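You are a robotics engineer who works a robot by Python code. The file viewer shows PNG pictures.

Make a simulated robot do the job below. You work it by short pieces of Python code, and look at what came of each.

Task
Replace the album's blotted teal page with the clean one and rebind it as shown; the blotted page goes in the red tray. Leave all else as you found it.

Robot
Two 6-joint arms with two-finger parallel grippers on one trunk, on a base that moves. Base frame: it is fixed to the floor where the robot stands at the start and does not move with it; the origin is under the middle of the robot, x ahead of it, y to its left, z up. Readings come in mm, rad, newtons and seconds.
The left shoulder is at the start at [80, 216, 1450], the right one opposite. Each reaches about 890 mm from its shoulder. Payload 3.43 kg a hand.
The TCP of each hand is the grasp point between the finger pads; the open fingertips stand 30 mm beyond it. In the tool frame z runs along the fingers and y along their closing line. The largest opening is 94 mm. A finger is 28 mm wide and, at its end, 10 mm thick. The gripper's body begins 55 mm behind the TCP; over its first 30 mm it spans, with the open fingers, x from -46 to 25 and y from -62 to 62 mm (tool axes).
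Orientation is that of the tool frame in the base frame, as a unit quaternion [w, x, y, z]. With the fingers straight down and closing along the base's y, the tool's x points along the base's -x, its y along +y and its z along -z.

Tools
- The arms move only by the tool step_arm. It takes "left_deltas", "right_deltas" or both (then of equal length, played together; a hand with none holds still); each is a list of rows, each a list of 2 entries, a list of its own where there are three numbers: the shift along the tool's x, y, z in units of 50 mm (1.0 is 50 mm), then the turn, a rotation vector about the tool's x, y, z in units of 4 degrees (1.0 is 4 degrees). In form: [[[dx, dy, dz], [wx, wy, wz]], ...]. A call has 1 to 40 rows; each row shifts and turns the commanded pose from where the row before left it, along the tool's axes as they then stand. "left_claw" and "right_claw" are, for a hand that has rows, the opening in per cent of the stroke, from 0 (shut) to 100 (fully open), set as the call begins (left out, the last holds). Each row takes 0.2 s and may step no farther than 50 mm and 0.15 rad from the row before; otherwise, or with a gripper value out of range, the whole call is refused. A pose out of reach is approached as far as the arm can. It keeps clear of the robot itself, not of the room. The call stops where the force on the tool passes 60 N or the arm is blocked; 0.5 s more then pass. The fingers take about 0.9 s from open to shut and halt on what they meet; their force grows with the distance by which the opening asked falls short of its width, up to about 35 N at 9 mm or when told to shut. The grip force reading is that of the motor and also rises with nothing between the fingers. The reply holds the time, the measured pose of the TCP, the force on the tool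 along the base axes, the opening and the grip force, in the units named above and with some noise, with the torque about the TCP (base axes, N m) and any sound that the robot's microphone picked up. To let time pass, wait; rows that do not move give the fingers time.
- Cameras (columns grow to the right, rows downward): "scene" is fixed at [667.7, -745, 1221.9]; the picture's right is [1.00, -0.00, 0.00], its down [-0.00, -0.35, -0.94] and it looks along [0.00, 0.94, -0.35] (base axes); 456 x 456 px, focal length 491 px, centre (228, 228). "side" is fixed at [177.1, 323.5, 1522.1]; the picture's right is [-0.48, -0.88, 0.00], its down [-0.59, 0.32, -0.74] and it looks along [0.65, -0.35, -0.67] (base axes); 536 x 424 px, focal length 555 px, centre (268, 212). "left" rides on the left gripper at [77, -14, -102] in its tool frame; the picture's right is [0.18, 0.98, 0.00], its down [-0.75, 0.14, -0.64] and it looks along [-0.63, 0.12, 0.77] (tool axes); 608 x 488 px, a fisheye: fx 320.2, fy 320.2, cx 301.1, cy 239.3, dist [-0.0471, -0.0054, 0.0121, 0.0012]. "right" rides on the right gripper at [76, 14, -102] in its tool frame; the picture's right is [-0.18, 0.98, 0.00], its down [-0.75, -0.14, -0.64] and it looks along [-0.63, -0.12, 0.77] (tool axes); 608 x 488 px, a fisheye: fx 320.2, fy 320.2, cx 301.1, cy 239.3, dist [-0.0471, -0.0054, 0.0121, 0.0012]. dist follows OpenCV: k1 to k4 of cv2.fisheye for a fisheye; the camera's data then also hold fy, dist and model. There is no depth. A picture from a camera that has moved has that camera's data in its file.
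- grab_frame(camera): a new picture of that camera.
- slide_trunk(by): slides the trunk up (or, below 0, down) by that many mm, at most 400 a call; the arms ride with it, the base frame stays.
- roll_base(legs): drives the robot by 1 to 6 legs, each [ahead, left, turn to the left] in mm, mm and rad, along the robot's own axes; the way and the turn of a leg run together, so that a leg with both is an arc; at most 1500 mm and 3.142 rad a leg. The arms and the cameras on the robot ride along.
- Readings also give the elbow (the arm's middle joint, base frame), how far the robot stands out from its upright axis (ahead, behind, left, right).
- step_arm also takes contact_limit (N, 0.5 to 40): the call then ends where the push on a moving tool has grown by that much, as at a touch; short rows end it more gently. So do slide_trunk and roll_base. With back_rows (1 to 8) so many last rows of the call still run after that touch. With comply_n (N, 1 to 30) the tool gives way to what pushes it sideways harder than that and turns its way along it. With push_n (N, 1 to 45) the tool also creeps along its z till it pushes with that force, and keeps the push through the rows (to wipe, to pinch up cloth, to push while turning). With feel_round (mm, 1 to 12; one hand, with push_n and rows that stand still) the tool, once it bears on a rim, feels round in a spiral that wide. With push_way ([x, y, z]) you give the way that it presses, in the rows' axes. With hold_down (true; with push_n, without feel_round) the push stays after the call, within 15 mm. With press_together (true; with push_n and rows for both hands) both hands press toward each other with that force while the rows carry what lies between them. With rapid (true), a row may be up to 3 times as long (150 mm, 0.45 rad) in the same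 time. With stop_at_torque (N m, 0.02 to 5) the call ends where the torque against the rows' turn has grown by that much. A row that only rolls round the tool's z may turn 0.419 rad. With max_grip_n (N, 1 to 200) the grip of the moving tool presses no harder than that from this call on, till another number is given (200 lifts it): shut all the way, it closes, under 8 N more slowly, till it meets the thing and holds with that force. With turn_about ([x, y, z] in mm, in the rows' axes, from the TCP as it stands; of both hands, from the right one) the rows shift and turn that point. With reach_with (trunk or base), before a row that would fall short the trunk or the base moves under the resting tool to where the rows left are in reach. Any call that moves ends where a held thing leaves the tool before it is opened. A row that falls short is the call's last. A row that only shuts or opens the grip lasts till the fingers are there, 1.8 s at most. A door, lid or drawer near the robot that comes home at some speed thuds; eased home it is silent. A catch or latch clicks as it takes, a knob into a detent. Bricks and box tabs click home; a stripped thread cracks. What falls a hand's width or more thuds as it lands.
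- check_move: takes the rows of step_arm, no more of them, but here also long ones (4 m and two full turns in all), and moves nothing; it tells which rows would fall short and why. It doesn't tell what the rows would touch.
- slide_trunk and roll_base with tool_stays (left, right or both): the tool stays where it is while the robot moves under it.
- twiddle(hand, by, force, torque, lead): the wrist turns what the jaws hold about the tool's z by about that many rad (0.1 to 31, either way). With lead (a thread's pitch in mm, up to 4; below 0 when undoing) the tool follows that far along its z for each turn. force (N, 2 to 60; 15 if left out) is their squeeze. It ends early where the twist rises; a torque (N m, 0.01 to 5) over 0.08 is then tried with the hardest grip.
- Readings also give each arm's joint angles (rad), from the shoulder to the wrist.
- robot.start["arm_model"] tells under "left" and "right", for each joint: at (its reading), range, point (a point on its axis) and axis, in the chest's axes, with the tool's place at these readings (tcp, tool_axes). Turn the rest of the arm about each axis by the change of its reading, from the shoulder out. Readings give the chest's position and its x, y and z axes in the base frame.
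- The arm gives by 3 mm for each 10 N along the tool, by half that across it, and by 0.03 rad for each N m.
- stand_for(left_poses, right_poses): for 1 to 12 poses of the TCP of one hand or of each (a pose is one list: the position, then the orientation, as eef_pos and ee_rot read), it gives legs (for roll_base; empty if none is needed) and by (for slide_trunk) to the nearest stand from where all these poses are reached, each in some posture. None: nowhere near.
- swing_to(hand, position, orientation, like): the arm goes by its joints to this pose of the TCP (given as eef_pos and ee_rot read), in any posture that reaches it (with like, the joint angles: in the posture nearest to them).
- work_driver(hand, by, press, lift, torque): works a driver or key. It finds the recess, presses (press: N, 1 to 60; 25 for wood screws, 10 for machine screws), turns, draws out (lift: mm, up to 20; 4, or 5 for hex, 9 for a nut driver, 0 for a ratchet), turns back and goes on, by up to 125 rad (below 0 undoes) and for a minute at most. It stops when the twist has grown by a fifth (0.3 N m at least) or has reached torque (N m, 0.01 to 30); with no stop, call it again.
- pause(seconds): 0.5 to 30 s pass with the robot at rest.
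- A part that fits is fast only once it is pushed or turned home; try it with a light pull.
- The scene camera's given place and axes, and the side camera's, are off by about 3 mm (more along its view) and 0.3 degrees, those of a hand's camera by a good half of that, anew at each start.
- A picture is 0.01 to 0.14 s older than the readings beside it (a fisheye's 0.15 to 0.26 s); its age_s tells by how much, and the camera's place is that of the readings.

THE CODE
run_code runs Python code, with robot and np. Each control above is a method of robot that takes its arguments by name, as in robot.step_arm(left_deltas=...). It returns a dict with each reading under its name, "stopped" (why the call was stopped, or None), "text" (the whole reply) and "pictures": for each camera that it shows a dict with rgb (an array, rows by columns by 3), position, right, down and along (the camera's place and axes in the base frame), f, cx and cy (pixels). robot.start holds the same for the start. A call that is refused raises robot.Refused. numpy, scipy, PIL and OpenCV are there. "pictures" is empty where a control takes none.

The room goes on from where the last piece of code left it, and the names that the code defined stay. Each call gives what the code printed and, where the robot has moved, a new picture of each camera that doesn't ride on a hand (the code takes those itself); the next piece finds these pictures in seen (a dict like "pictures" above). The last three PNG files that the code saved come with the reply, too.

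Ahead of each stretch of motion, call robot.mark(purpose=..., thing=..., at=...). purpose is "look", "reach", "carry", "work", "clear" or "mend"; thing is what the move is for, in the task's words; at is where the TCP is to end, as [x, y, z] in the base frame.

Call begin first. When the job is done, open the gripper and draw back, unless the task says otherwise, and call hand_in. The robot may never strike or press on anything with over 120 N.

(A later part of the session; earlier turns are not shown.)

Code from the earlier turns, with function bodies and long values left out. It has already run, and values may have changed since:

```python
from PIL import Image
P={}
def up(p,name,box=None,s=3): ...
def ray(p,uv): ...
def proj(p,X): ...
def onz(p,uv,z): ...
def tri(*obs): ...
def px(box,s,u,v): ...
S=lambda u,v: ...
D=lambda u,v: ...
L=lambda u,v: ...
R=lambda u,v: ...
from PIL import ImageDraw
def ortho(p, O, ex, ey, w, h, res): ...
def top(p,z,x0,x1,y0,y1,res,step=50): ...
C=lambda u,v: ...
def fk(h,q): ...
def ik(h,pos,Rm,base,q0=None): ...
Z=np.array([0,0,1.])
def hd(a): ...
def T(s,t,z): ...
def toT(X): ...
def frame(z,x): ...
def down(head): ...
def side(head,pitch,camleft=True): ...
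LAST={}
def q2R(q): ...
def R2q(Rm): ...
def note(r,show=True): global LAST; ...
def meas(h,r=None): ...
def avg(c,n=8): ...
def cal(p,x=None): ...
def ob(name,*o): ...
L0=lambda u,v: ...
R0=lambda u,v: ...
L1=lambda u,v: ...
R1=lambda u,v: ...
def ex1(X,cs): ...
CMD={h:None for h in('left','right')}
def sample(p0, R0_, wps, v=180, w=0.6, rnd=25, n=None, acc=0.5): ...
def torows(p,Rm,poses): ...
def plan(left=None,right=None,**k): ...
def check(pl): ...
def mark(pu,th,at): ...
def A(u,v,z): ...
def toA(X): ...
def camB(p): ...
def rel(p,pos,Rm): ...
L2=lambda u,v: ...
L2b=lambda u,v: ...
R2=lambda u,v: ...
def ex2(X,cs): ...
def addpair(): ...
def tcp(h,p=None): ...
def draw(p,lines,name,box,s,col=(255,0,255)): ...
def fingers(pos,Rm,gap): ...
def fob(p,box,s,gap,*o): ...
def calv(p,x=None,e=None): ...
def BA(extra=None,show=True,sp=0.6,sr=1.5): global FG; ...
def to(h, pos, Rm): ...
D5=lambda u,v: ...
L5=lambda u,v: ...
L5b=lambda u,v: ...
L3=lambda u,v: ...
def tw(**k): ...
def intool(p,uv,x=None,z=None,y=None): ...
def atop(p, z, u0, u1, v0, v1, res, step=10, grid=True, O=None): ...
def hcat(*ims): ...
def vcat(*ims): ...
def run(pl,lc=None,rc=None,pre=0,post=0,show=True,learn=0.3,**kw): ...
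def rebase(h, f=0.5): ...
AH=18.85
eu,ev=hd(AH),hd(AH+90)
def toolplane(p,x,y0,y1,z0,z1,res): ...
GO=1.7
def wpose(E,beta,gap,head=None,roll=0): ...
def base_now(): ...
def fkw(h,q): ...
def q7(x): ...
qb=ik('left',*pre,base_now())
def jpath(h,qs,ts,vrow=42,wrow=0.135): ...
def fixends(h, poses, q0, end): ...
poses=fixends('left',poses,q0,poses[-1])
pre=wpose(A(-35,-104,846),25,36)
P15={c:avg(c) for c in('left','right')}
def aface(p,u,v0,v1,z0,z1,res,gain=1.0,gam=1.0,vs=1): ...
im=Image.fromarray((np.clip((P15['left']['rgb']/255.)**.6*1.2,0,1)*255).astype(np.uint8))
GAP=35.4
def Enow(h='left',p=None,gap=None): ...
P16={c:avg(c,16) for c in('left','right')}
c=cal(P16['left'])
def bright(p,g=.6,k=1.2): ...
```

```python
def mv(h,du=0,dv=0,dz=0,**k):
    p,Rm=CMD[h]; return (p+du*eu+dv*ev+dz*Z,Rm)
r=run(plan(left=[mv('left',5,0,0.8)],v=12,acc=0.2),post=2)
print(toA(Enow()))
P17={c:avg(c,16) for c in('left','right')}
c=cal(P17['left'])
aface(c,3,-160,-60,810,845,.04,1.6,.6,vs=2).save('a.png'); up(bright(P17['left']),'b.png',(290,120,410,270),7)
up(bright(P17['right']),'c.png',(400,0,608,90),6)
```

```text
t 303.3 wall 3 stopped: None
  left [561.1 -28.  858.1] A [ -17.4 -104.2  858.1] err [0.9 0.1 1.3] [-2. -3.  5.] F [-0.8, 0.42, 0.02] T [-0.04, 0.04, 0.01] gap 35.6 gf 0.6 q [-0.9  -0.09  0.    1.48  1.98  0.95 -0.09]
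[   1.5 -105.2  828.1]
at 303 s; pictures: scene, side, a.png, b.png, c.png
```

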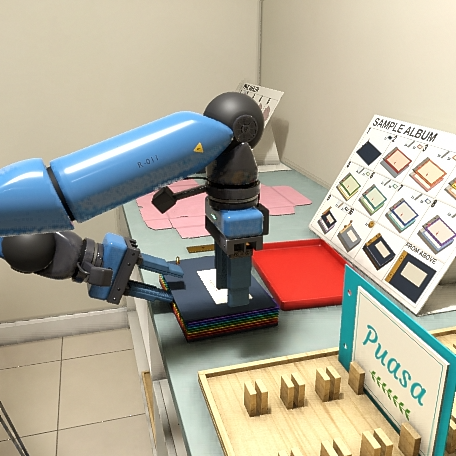

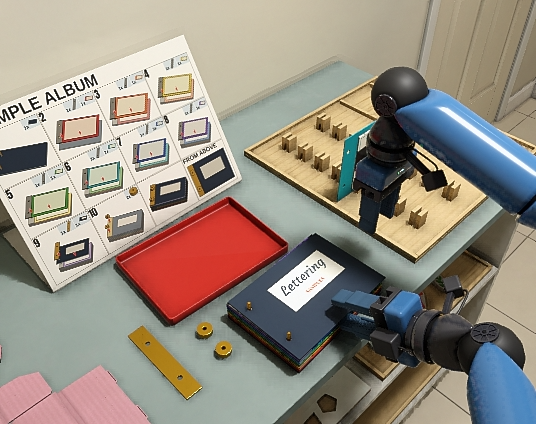

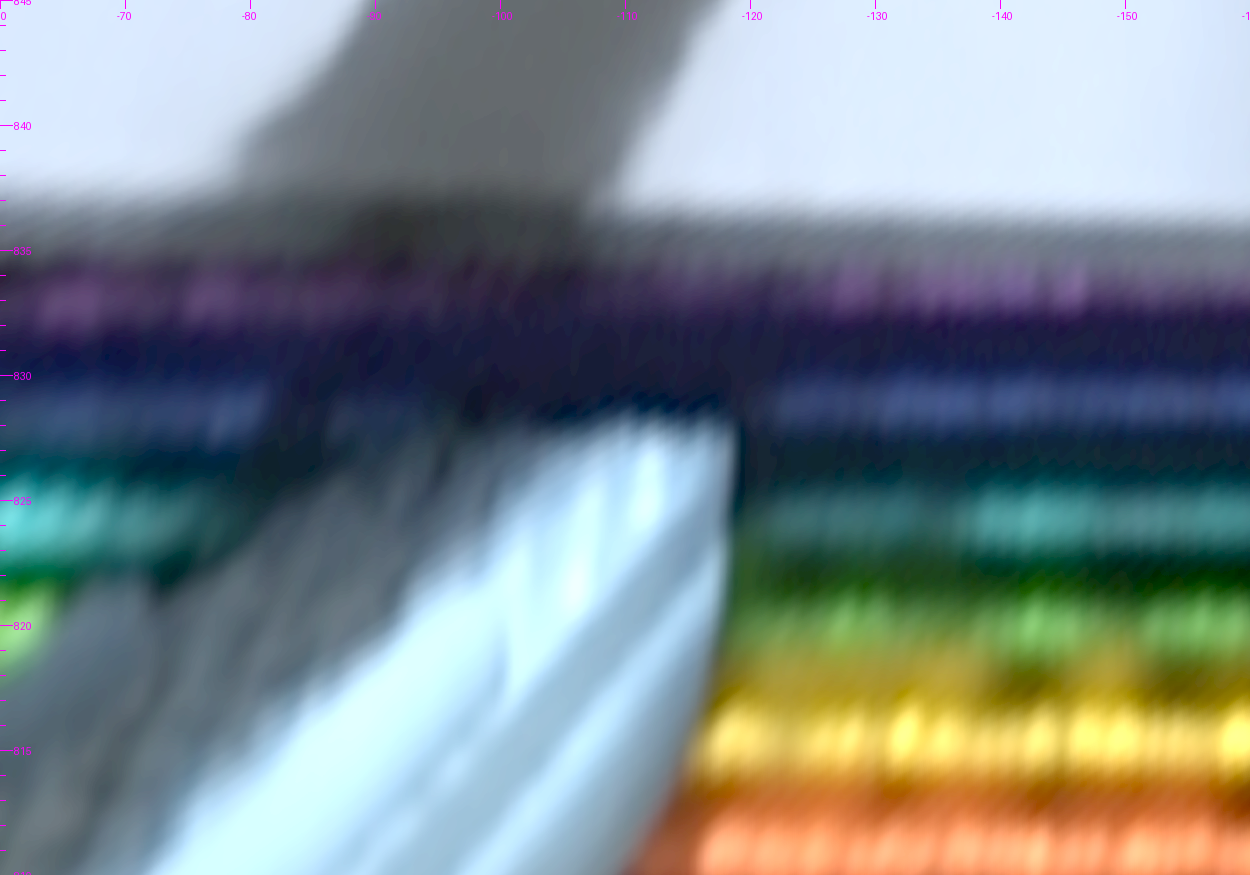

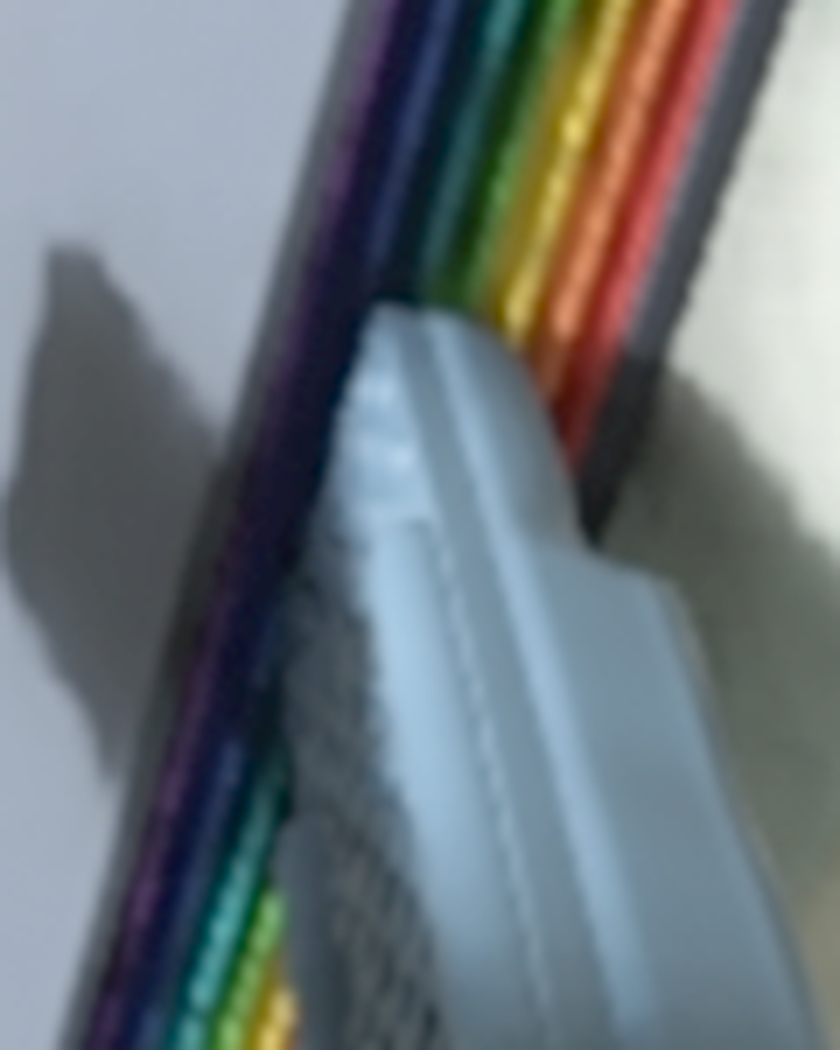

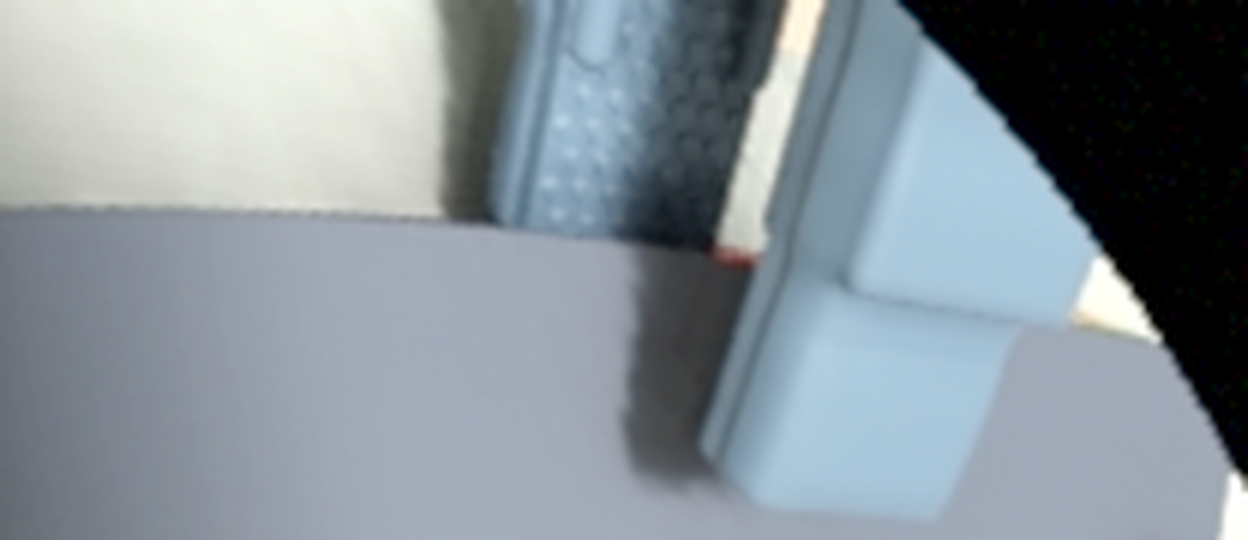

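```python
mark('work',"album's upper pages (raise their edge)",CMD['left'][0]+Z*12)
r=run(plan(left=[mv('left',1.0,0,0.6),mv('left',2.4,0,6)],v=8,acc=0.2,rnd=.5),post=2)
print(toA(Enow()))
P18={c:avg(c,12) for c in('left','right')}
c=cal(P18['left'])
aface(c,4,-180,-40,810,850,.05,1.6,.6,vs=2).save('a.png'); up(bright(P18['left']),'b.png',(290,120,410,270),7)
up(avg('scene'),'c.png',(140,235,300,355),7)
```

```text
t 305.0 wall 13 stopped: None
  left [562.6 -26.7 862.1] A [ -15.6 -103.4  862.1] err [ 0.2  0.7 -0.7] [-2. -3.  5.] F [-0.47, -0.06, -0.69] T [0.01, 0.0, -0.03] gap 35.6 gf 0.7 q [-0.9  -0.09  0.    1.5   1.99  0.95 -0.11]
[   3.7 -105.   833.3]
at 305 s; pictures: scene, side, a.png, b.png, c.png
```

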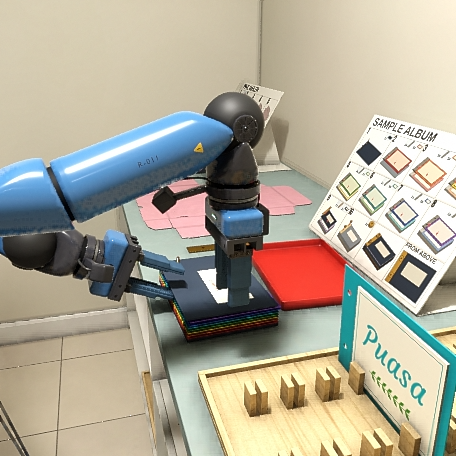

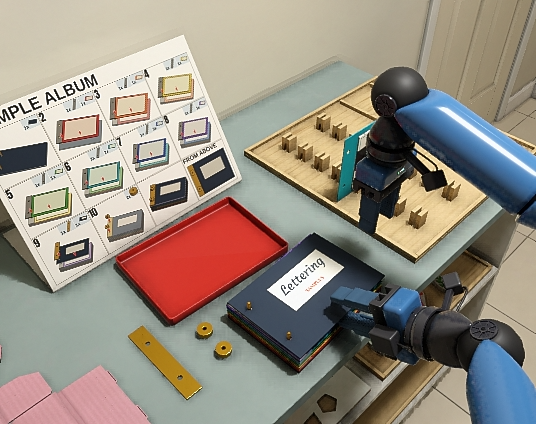

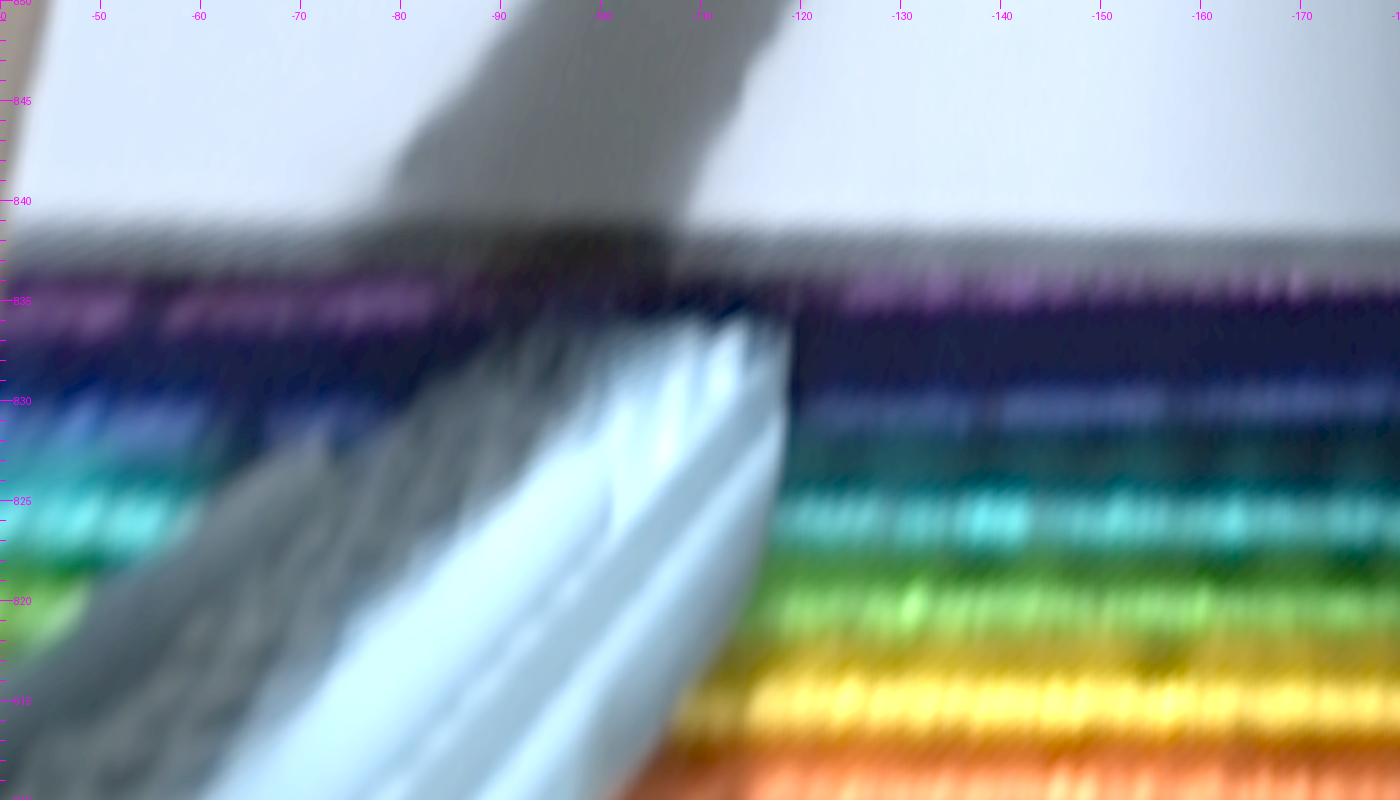

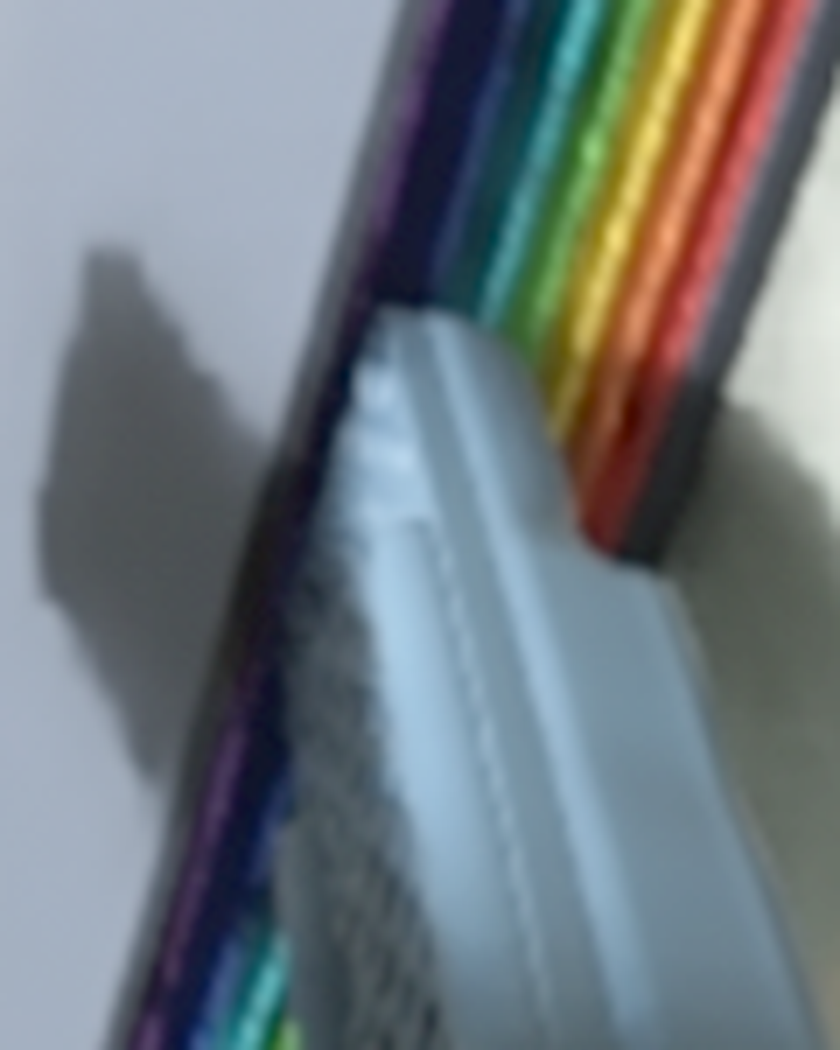

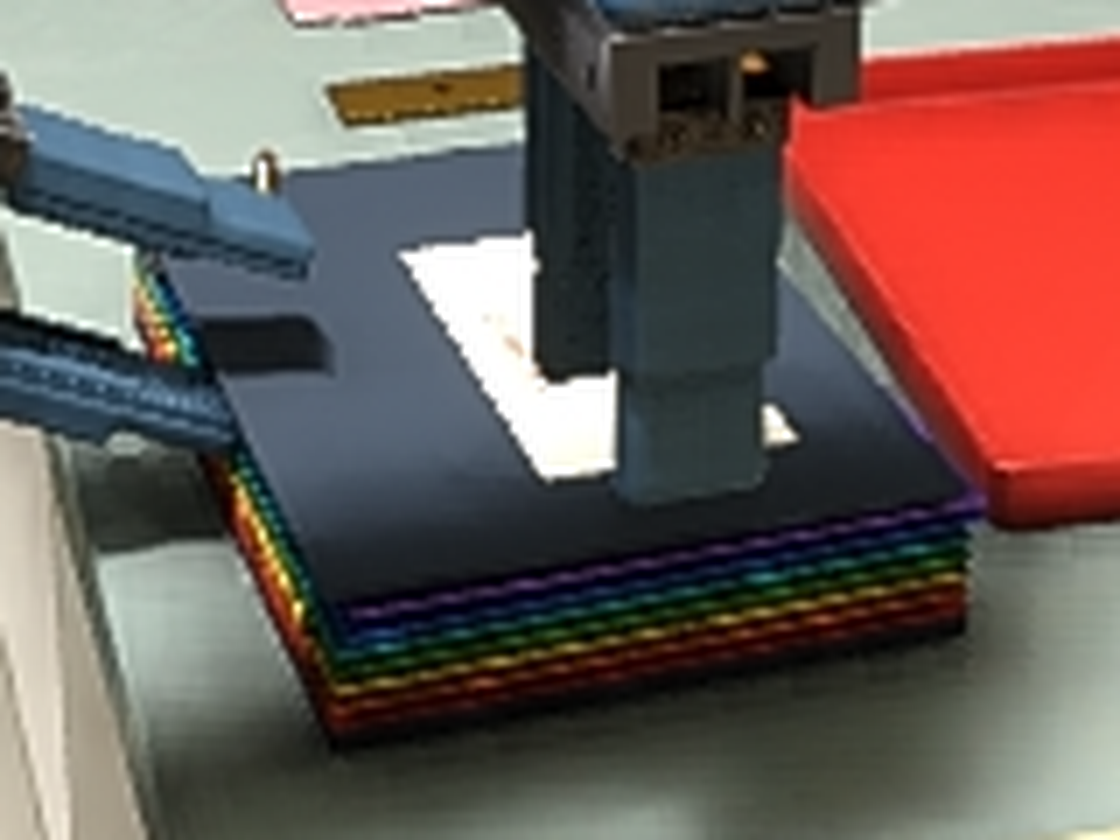

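```python
def Ecmd(h='left',gap=None):
    p,Rm=CMD[h]; return p+Rm@np.array([0,((gap or GAP)+GO)/2,30])
print(toA(Ecmd()))
mark('mend',"album's upper pages (gap under the blue page)",wpose(A(1,-104,825.9),35,GAP)[0])
r=run(plan(left=[wpose(A(-3.5,-104,831),27,GAP),wpose(A(-4,-104,824.8),35,GAP),wpose(A(1,-104,825.9),35,GAP)],v=16,w=.3,acc=0.2,rnd=1.5),post=2)
print(toA(Enow()))
P19={c:avg(c,12) for c in('left','right')}
c=cal(P19['left'])
aface(c,2,-180,-60,812,845,.04,1.6,.6,vs=2.2).save('a.png'); up(bright(P19['left']),'b.png',(290,120,410,270),7)
up(bright(P19['right']),'c.png',(400,0,608,90),6)
```

```text
[   3.4 -104.   833.3]
t 306.9 wall 5 stopped: None
  left [565.8 -25.7 858.2] A [ -12.2 -103.5  858.2] err [ 0.5  0.7 -0.1] [-2. -3. -5.] F [0.01, 0.11, 0.07] T [-0.01, 0.0, 0.04] gap 35.6 gf 0.0 q [-0.84 -0.08  0.    1.58  2.26  0.99 -0.36]
[   1.7 -103.6  826.1]
at 307 s; pictures: scene, side, a.png, b.png, c.png
```

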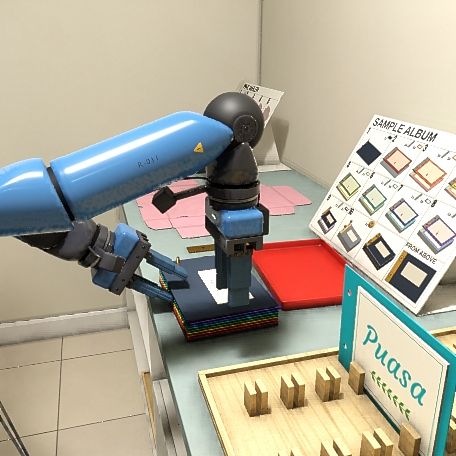

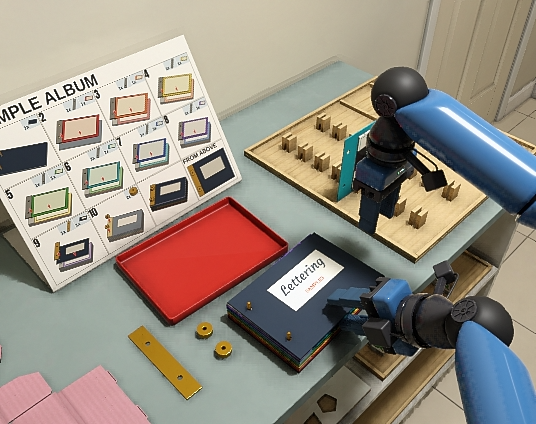

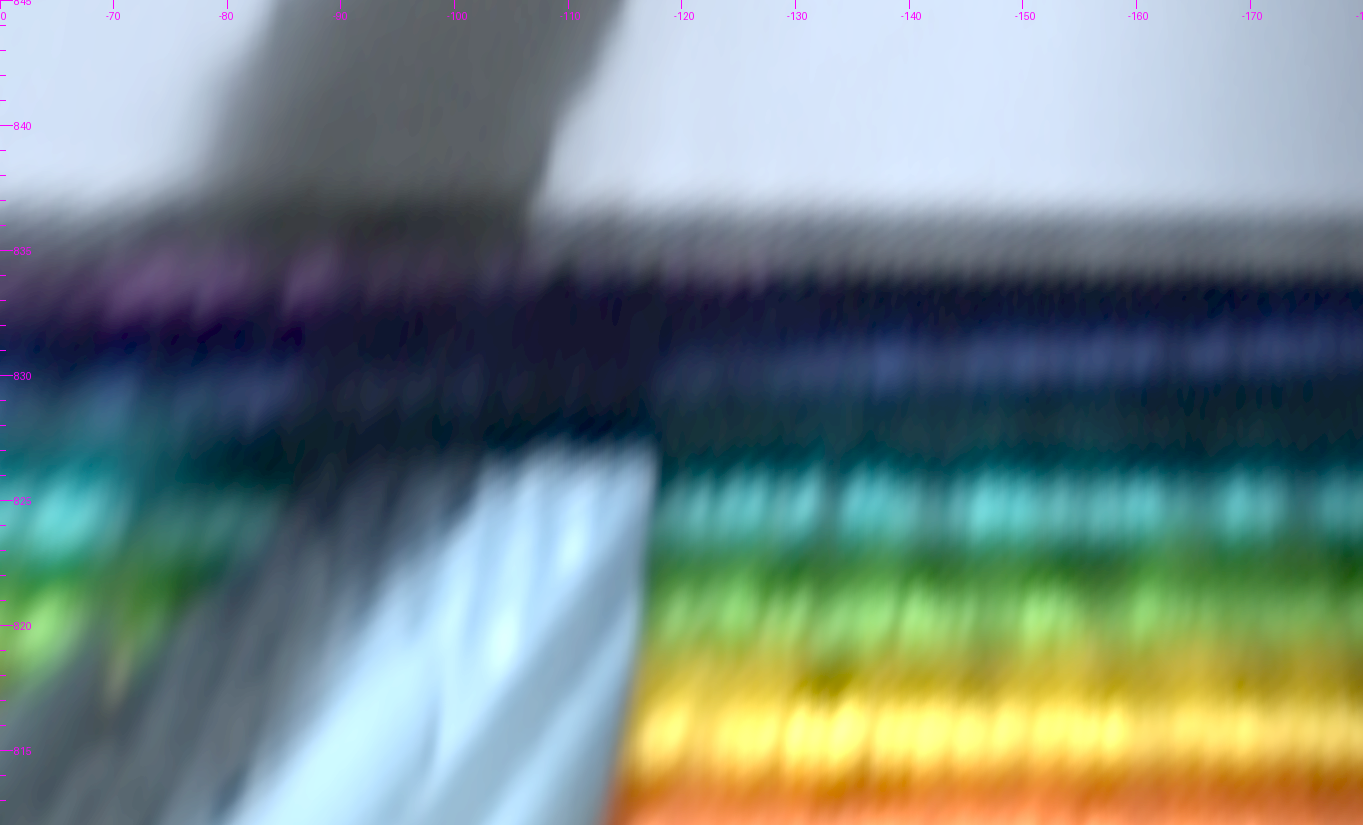

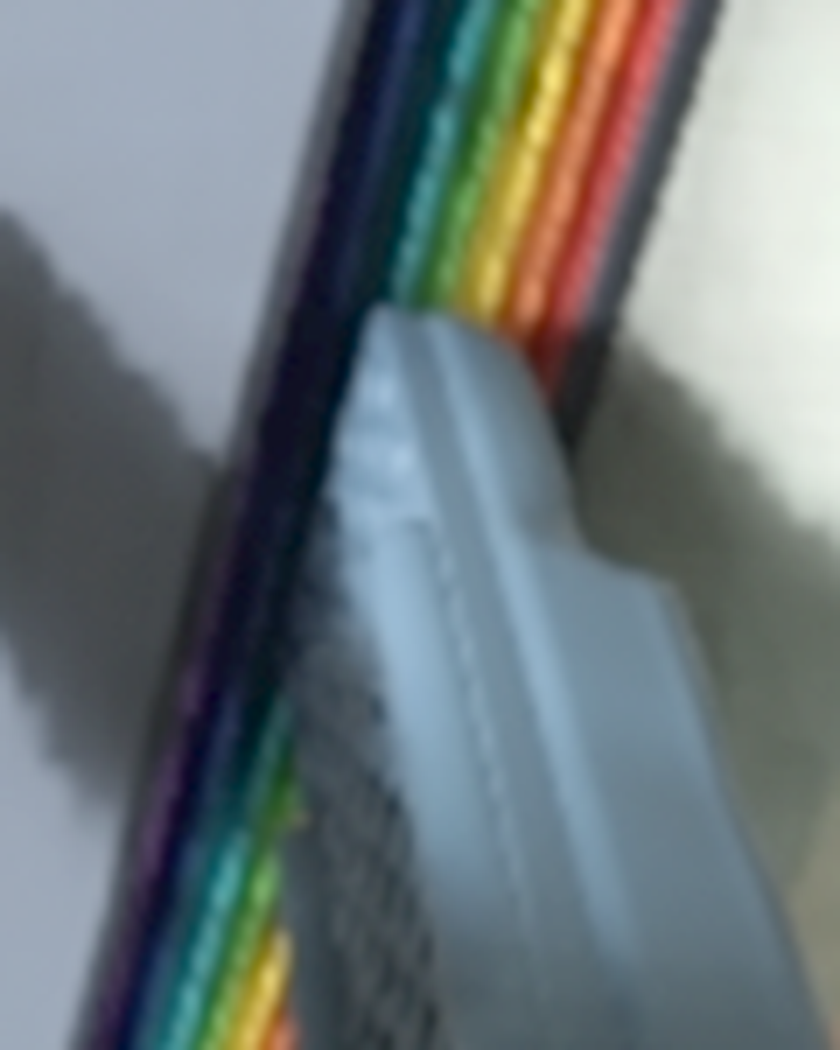

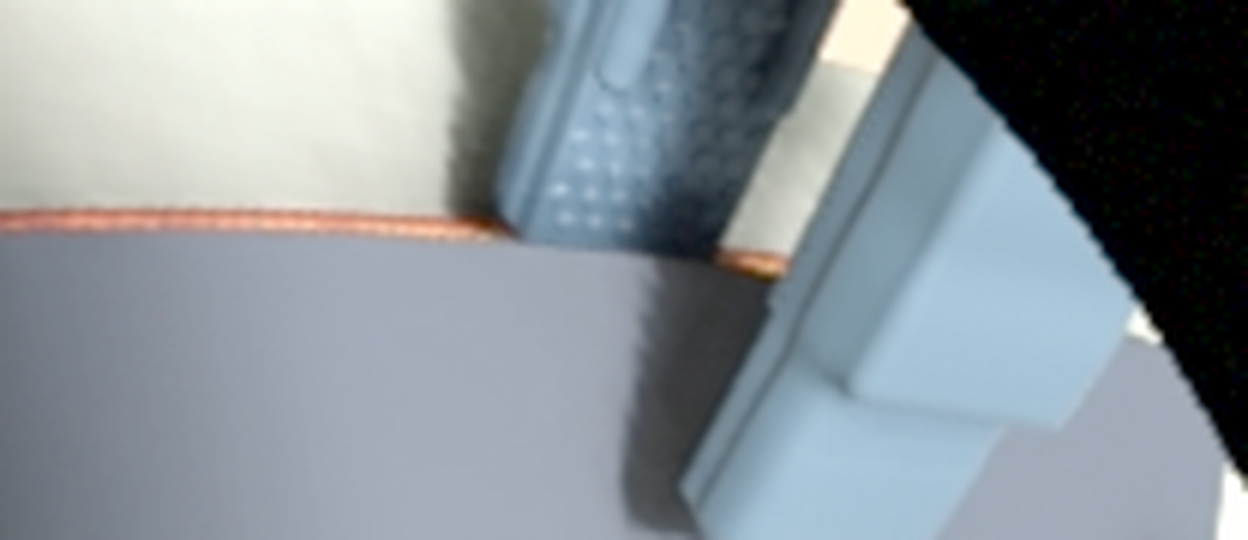

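```python
mark('work',"album's upper pages (raise their edge)",CMD['left'][0]+Z*12)
r=run(plan(left=[wpose(A(3.6,-104,826.5),35,GAP,head=AH+1.0)],v=6,acc=0.2),post=3)
print(toA(Enow()))
P20={c:avg(c,12) for c in('left','right')}
c=cal(P20['left'])
aface(c,4,-180,-60,812,845,.04,1.6,.6,vs=2.2).save('a.png'); up(bright(P20['left']),'b.png',(290,120,410,270),7)
up(bright(P20['right']),'c.png',(400,0,608,90),6)
```

```text
t 308.4 wall 6 stopped: None
  left [566.8 -26.5 859.7] A [ -11.6 -104.6  859.7] err [-1.  -0.7  0.8] [ 2. -0. -6.] F [-0.69, -0.64, -0.6] T [-0.01, 0.04, 0.02] gap 35.6 gf 0.6 q [-0.84 -0.07  0.    1.57  2.26  1.   -0.35]
[   2.5 -106.1  826.2]
at 309 s; pictures: scene, side, a.png, b.png, c.png
```

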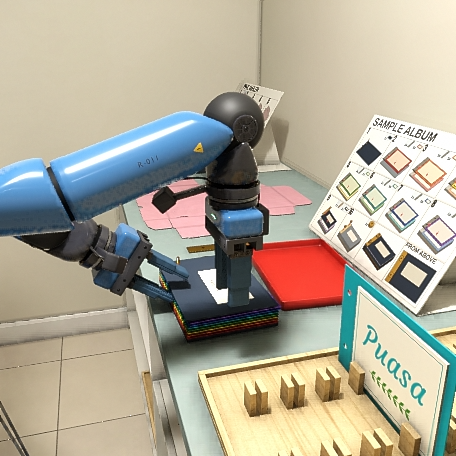

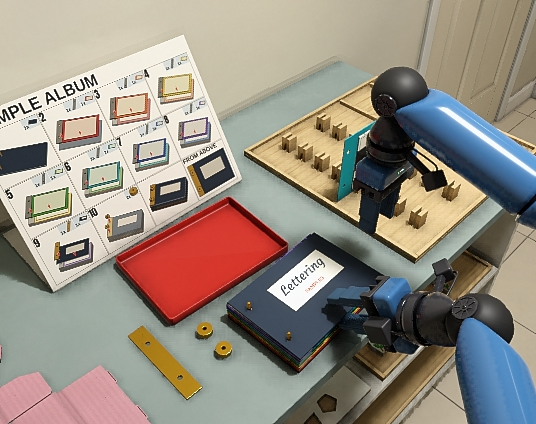

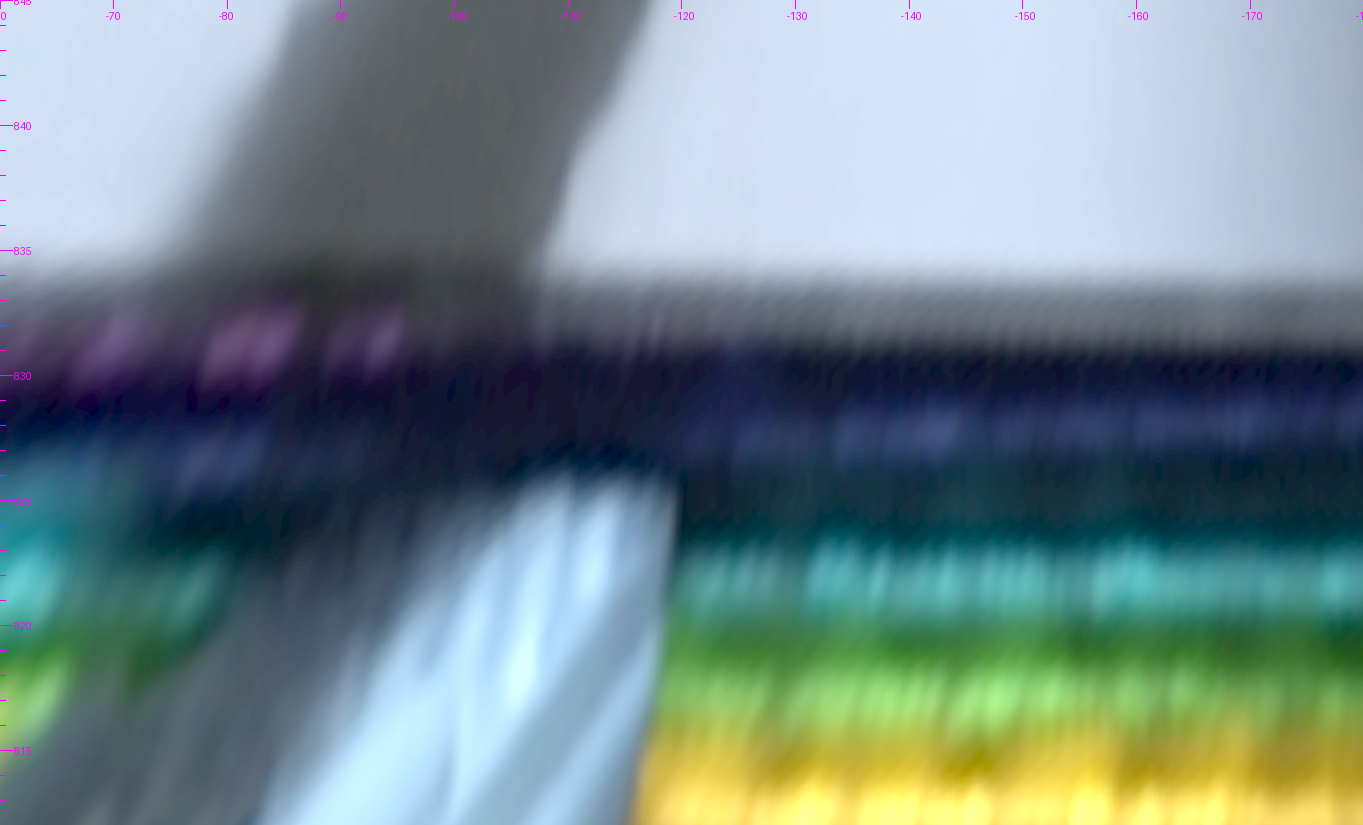

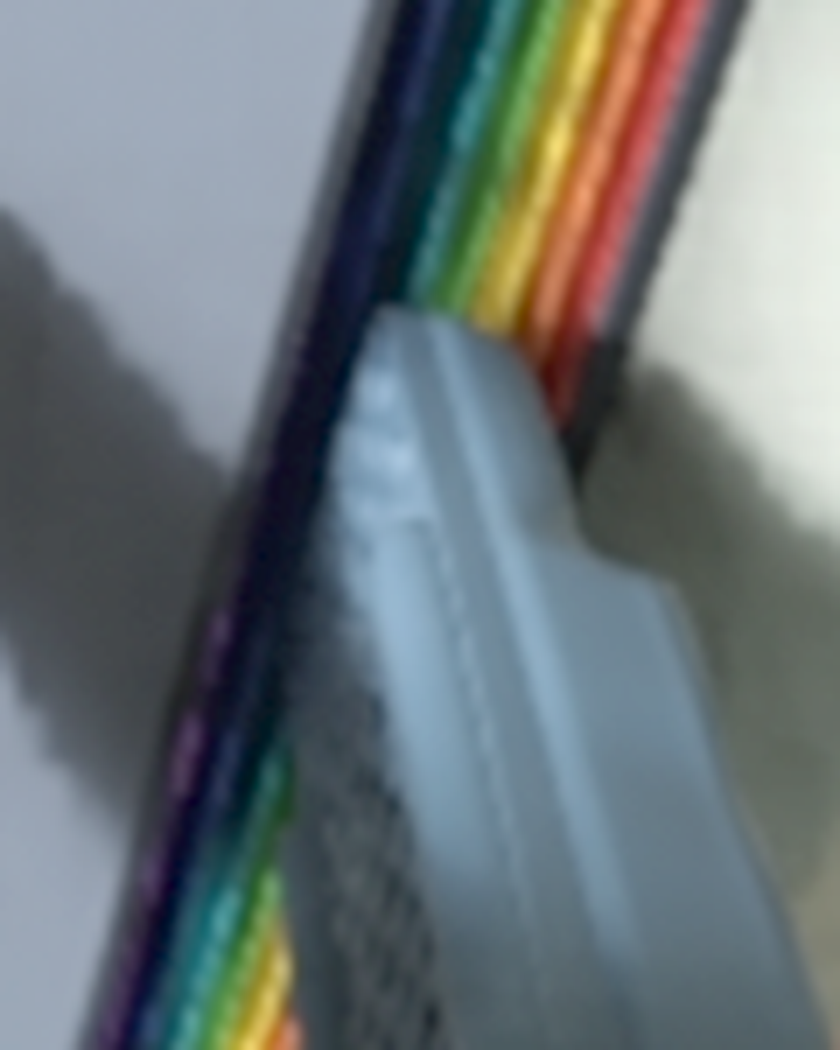

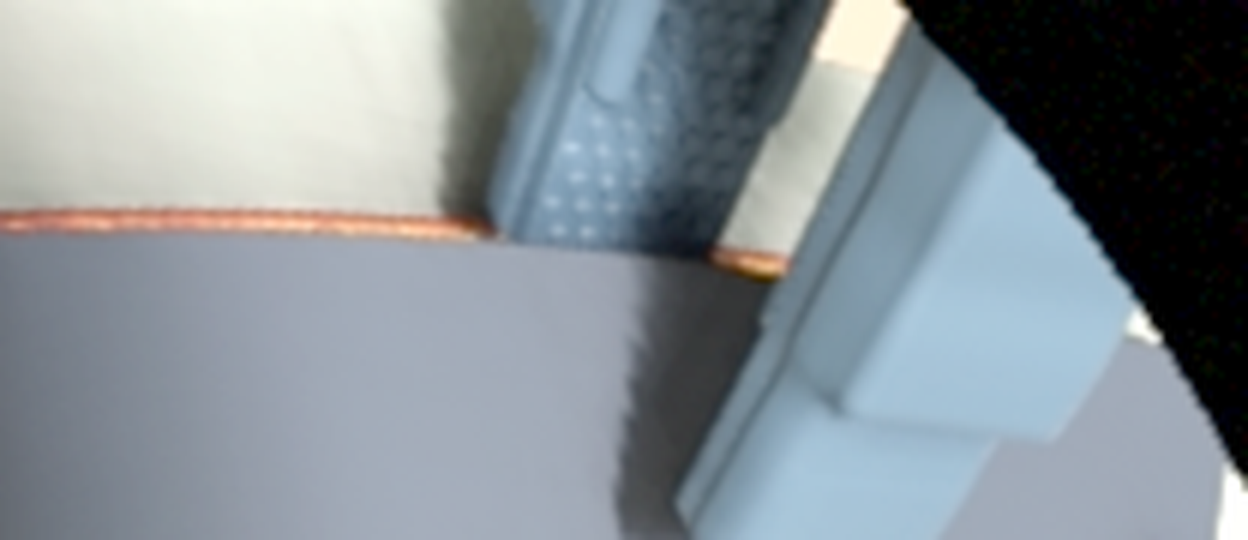

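```python
r=run(plan(left=[mv('left',1.6,0,0.5),mv('left',3.8,0,5.5)],v=7,acc=0.2,rnd=.5),post=3)
print(toA(Enow()))
P21={c:avg(c,12) for c in('left','right')}
c=cal(P21['left'])
aface(c,5,-180,-60,812,850,.04,1.6,.6,vs=2.2).save('a.png'); up(bright(P21['left']),'b.png',(290,120,410,270),7)
up(avg('scene'),'c.png',(140,235,300,355),7)
```

```text
t 310.6 wall 11 stopped: None
  left [570.7 -24.3 863.4] A [  -7.2 -103.8  863.4] err [-0.7  0.2 -1. ] [ 1. -1. -3.] F [-1.57, -0.67, -2.62] T [-0.03, 0.08, 0.01] gap 36.1 gf 1.4 q [-0.83 -0.06  0.    1.58  2.27  1.   -0.37]
[   7.6 -105.5  830.5]
at 311 s; pictures: scene, side, a.png, b.png, c.png
```

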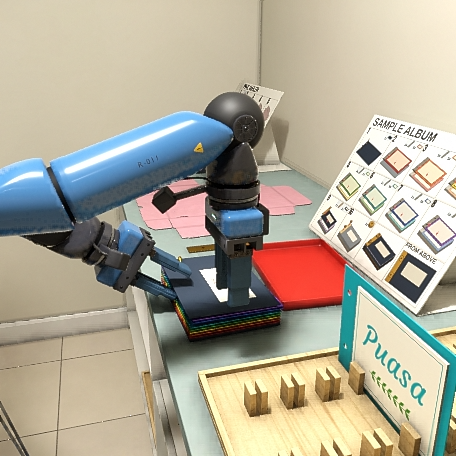

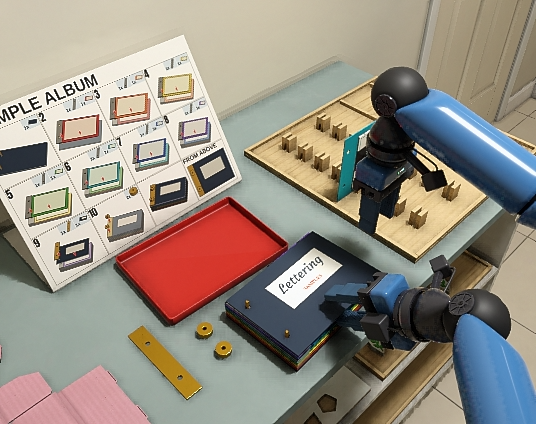

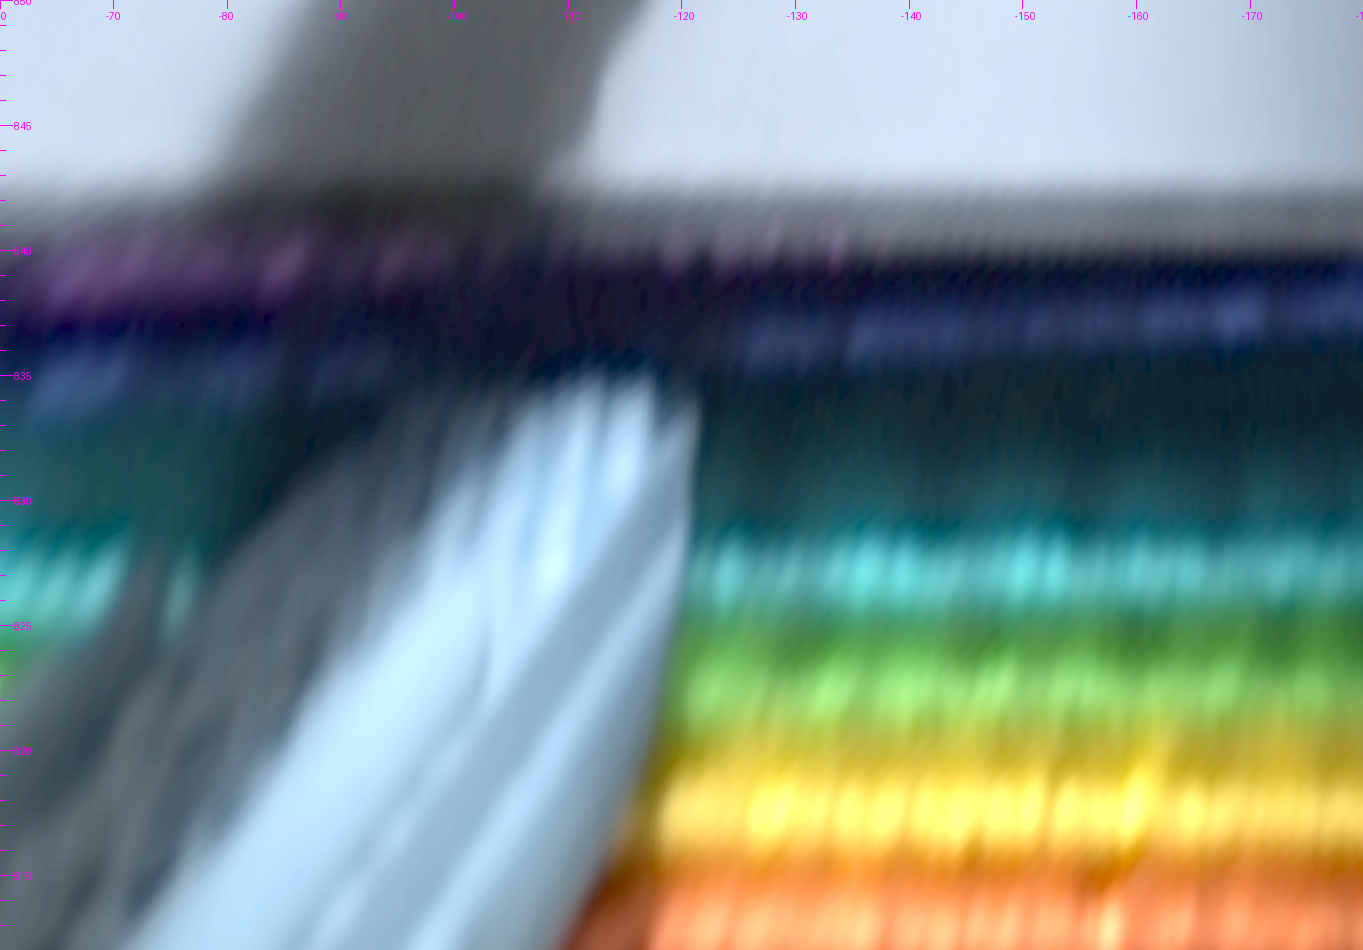

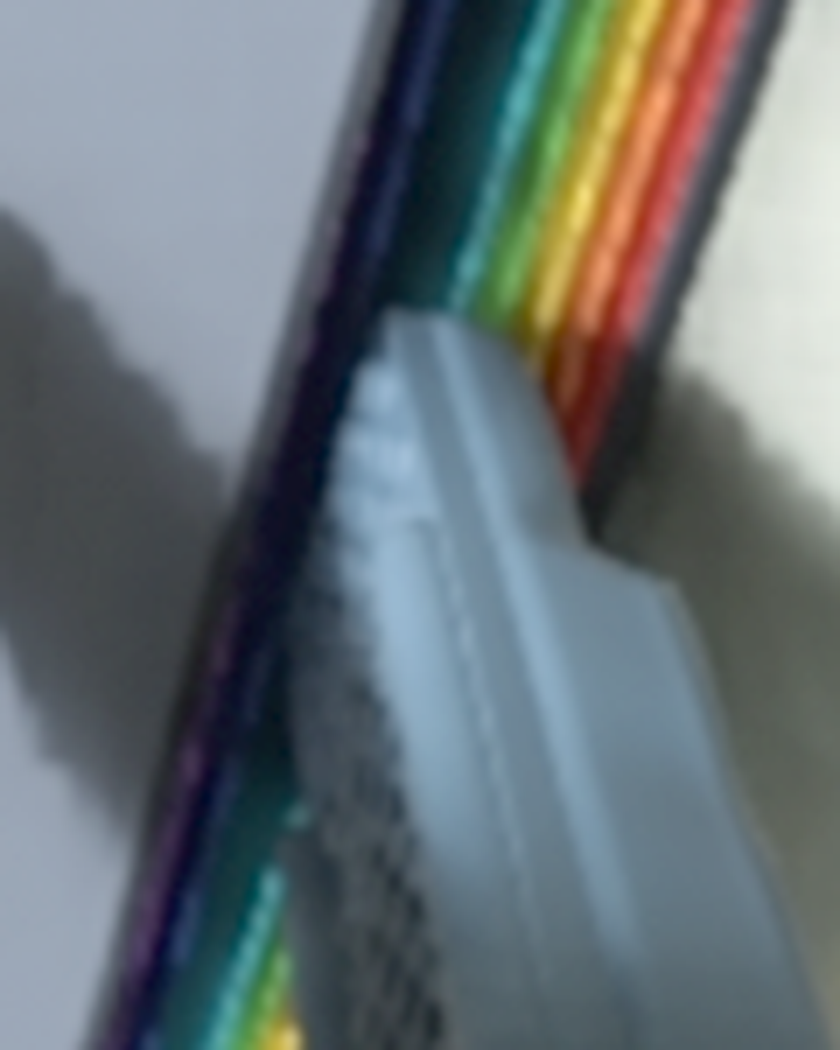

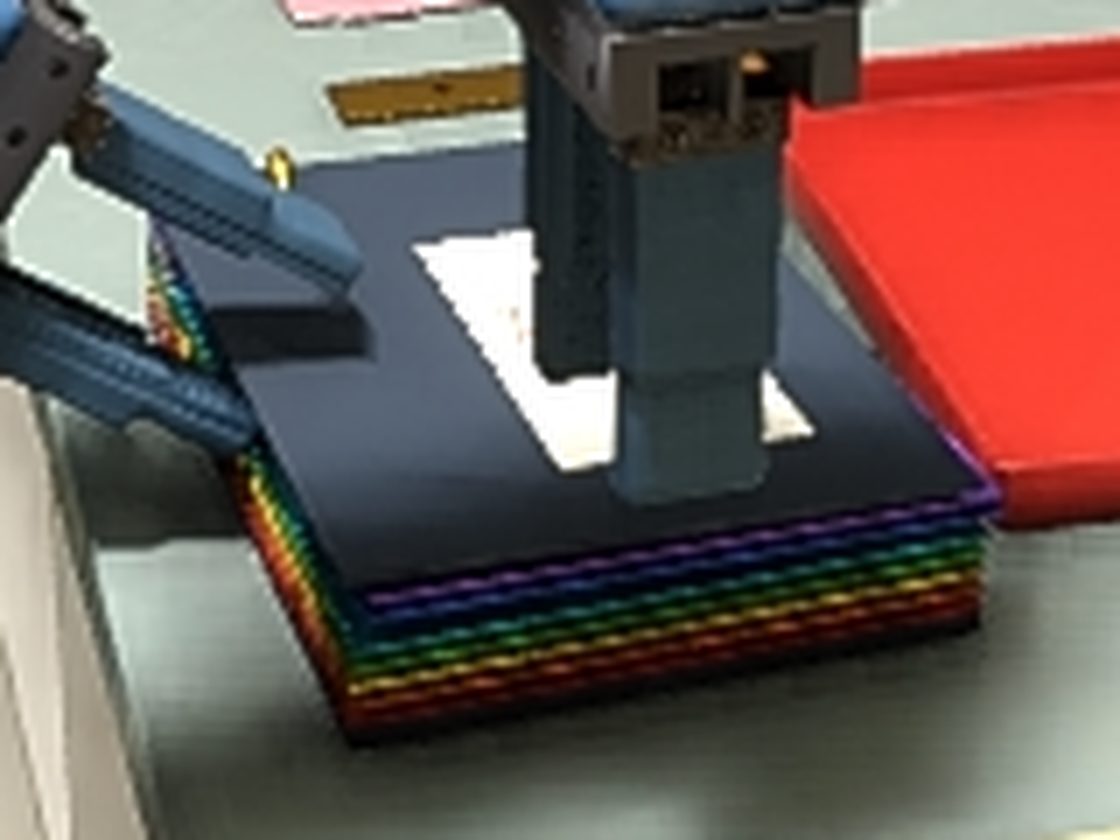

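```python
cr=cal(P21['right']); 
atop(cr,836,-15,215,-230,10,.22).save('a.png')
Sd=avg('side'); atop(cal(Sd),836,-15,215,-230,10,.22).save('b.png')
print('tray corner',toA(tri((cal(P['scene']),px((140,225),7,990,540)),(cal(P['side']),px((235,60),4,211,738)))[0]),toA(tri((cal(P['scene']),px((140,225),7,738,148)),(cal(P['left']),px((0,0),2,556,472)))[0]))
print(toA(CMD['right'][0]),toA(meas('right')[0]),toA(tcp('right')[0]))
```

```text
tray corner [ 171.3 -169.7  817.3] [196.6  73.9 813.2]
[  55.6 -251.2  924.2] [  54.5 -251.7  923.6] [  54.  -252.2  922.6]
at 311 s; pictures: a.png, b.png
```

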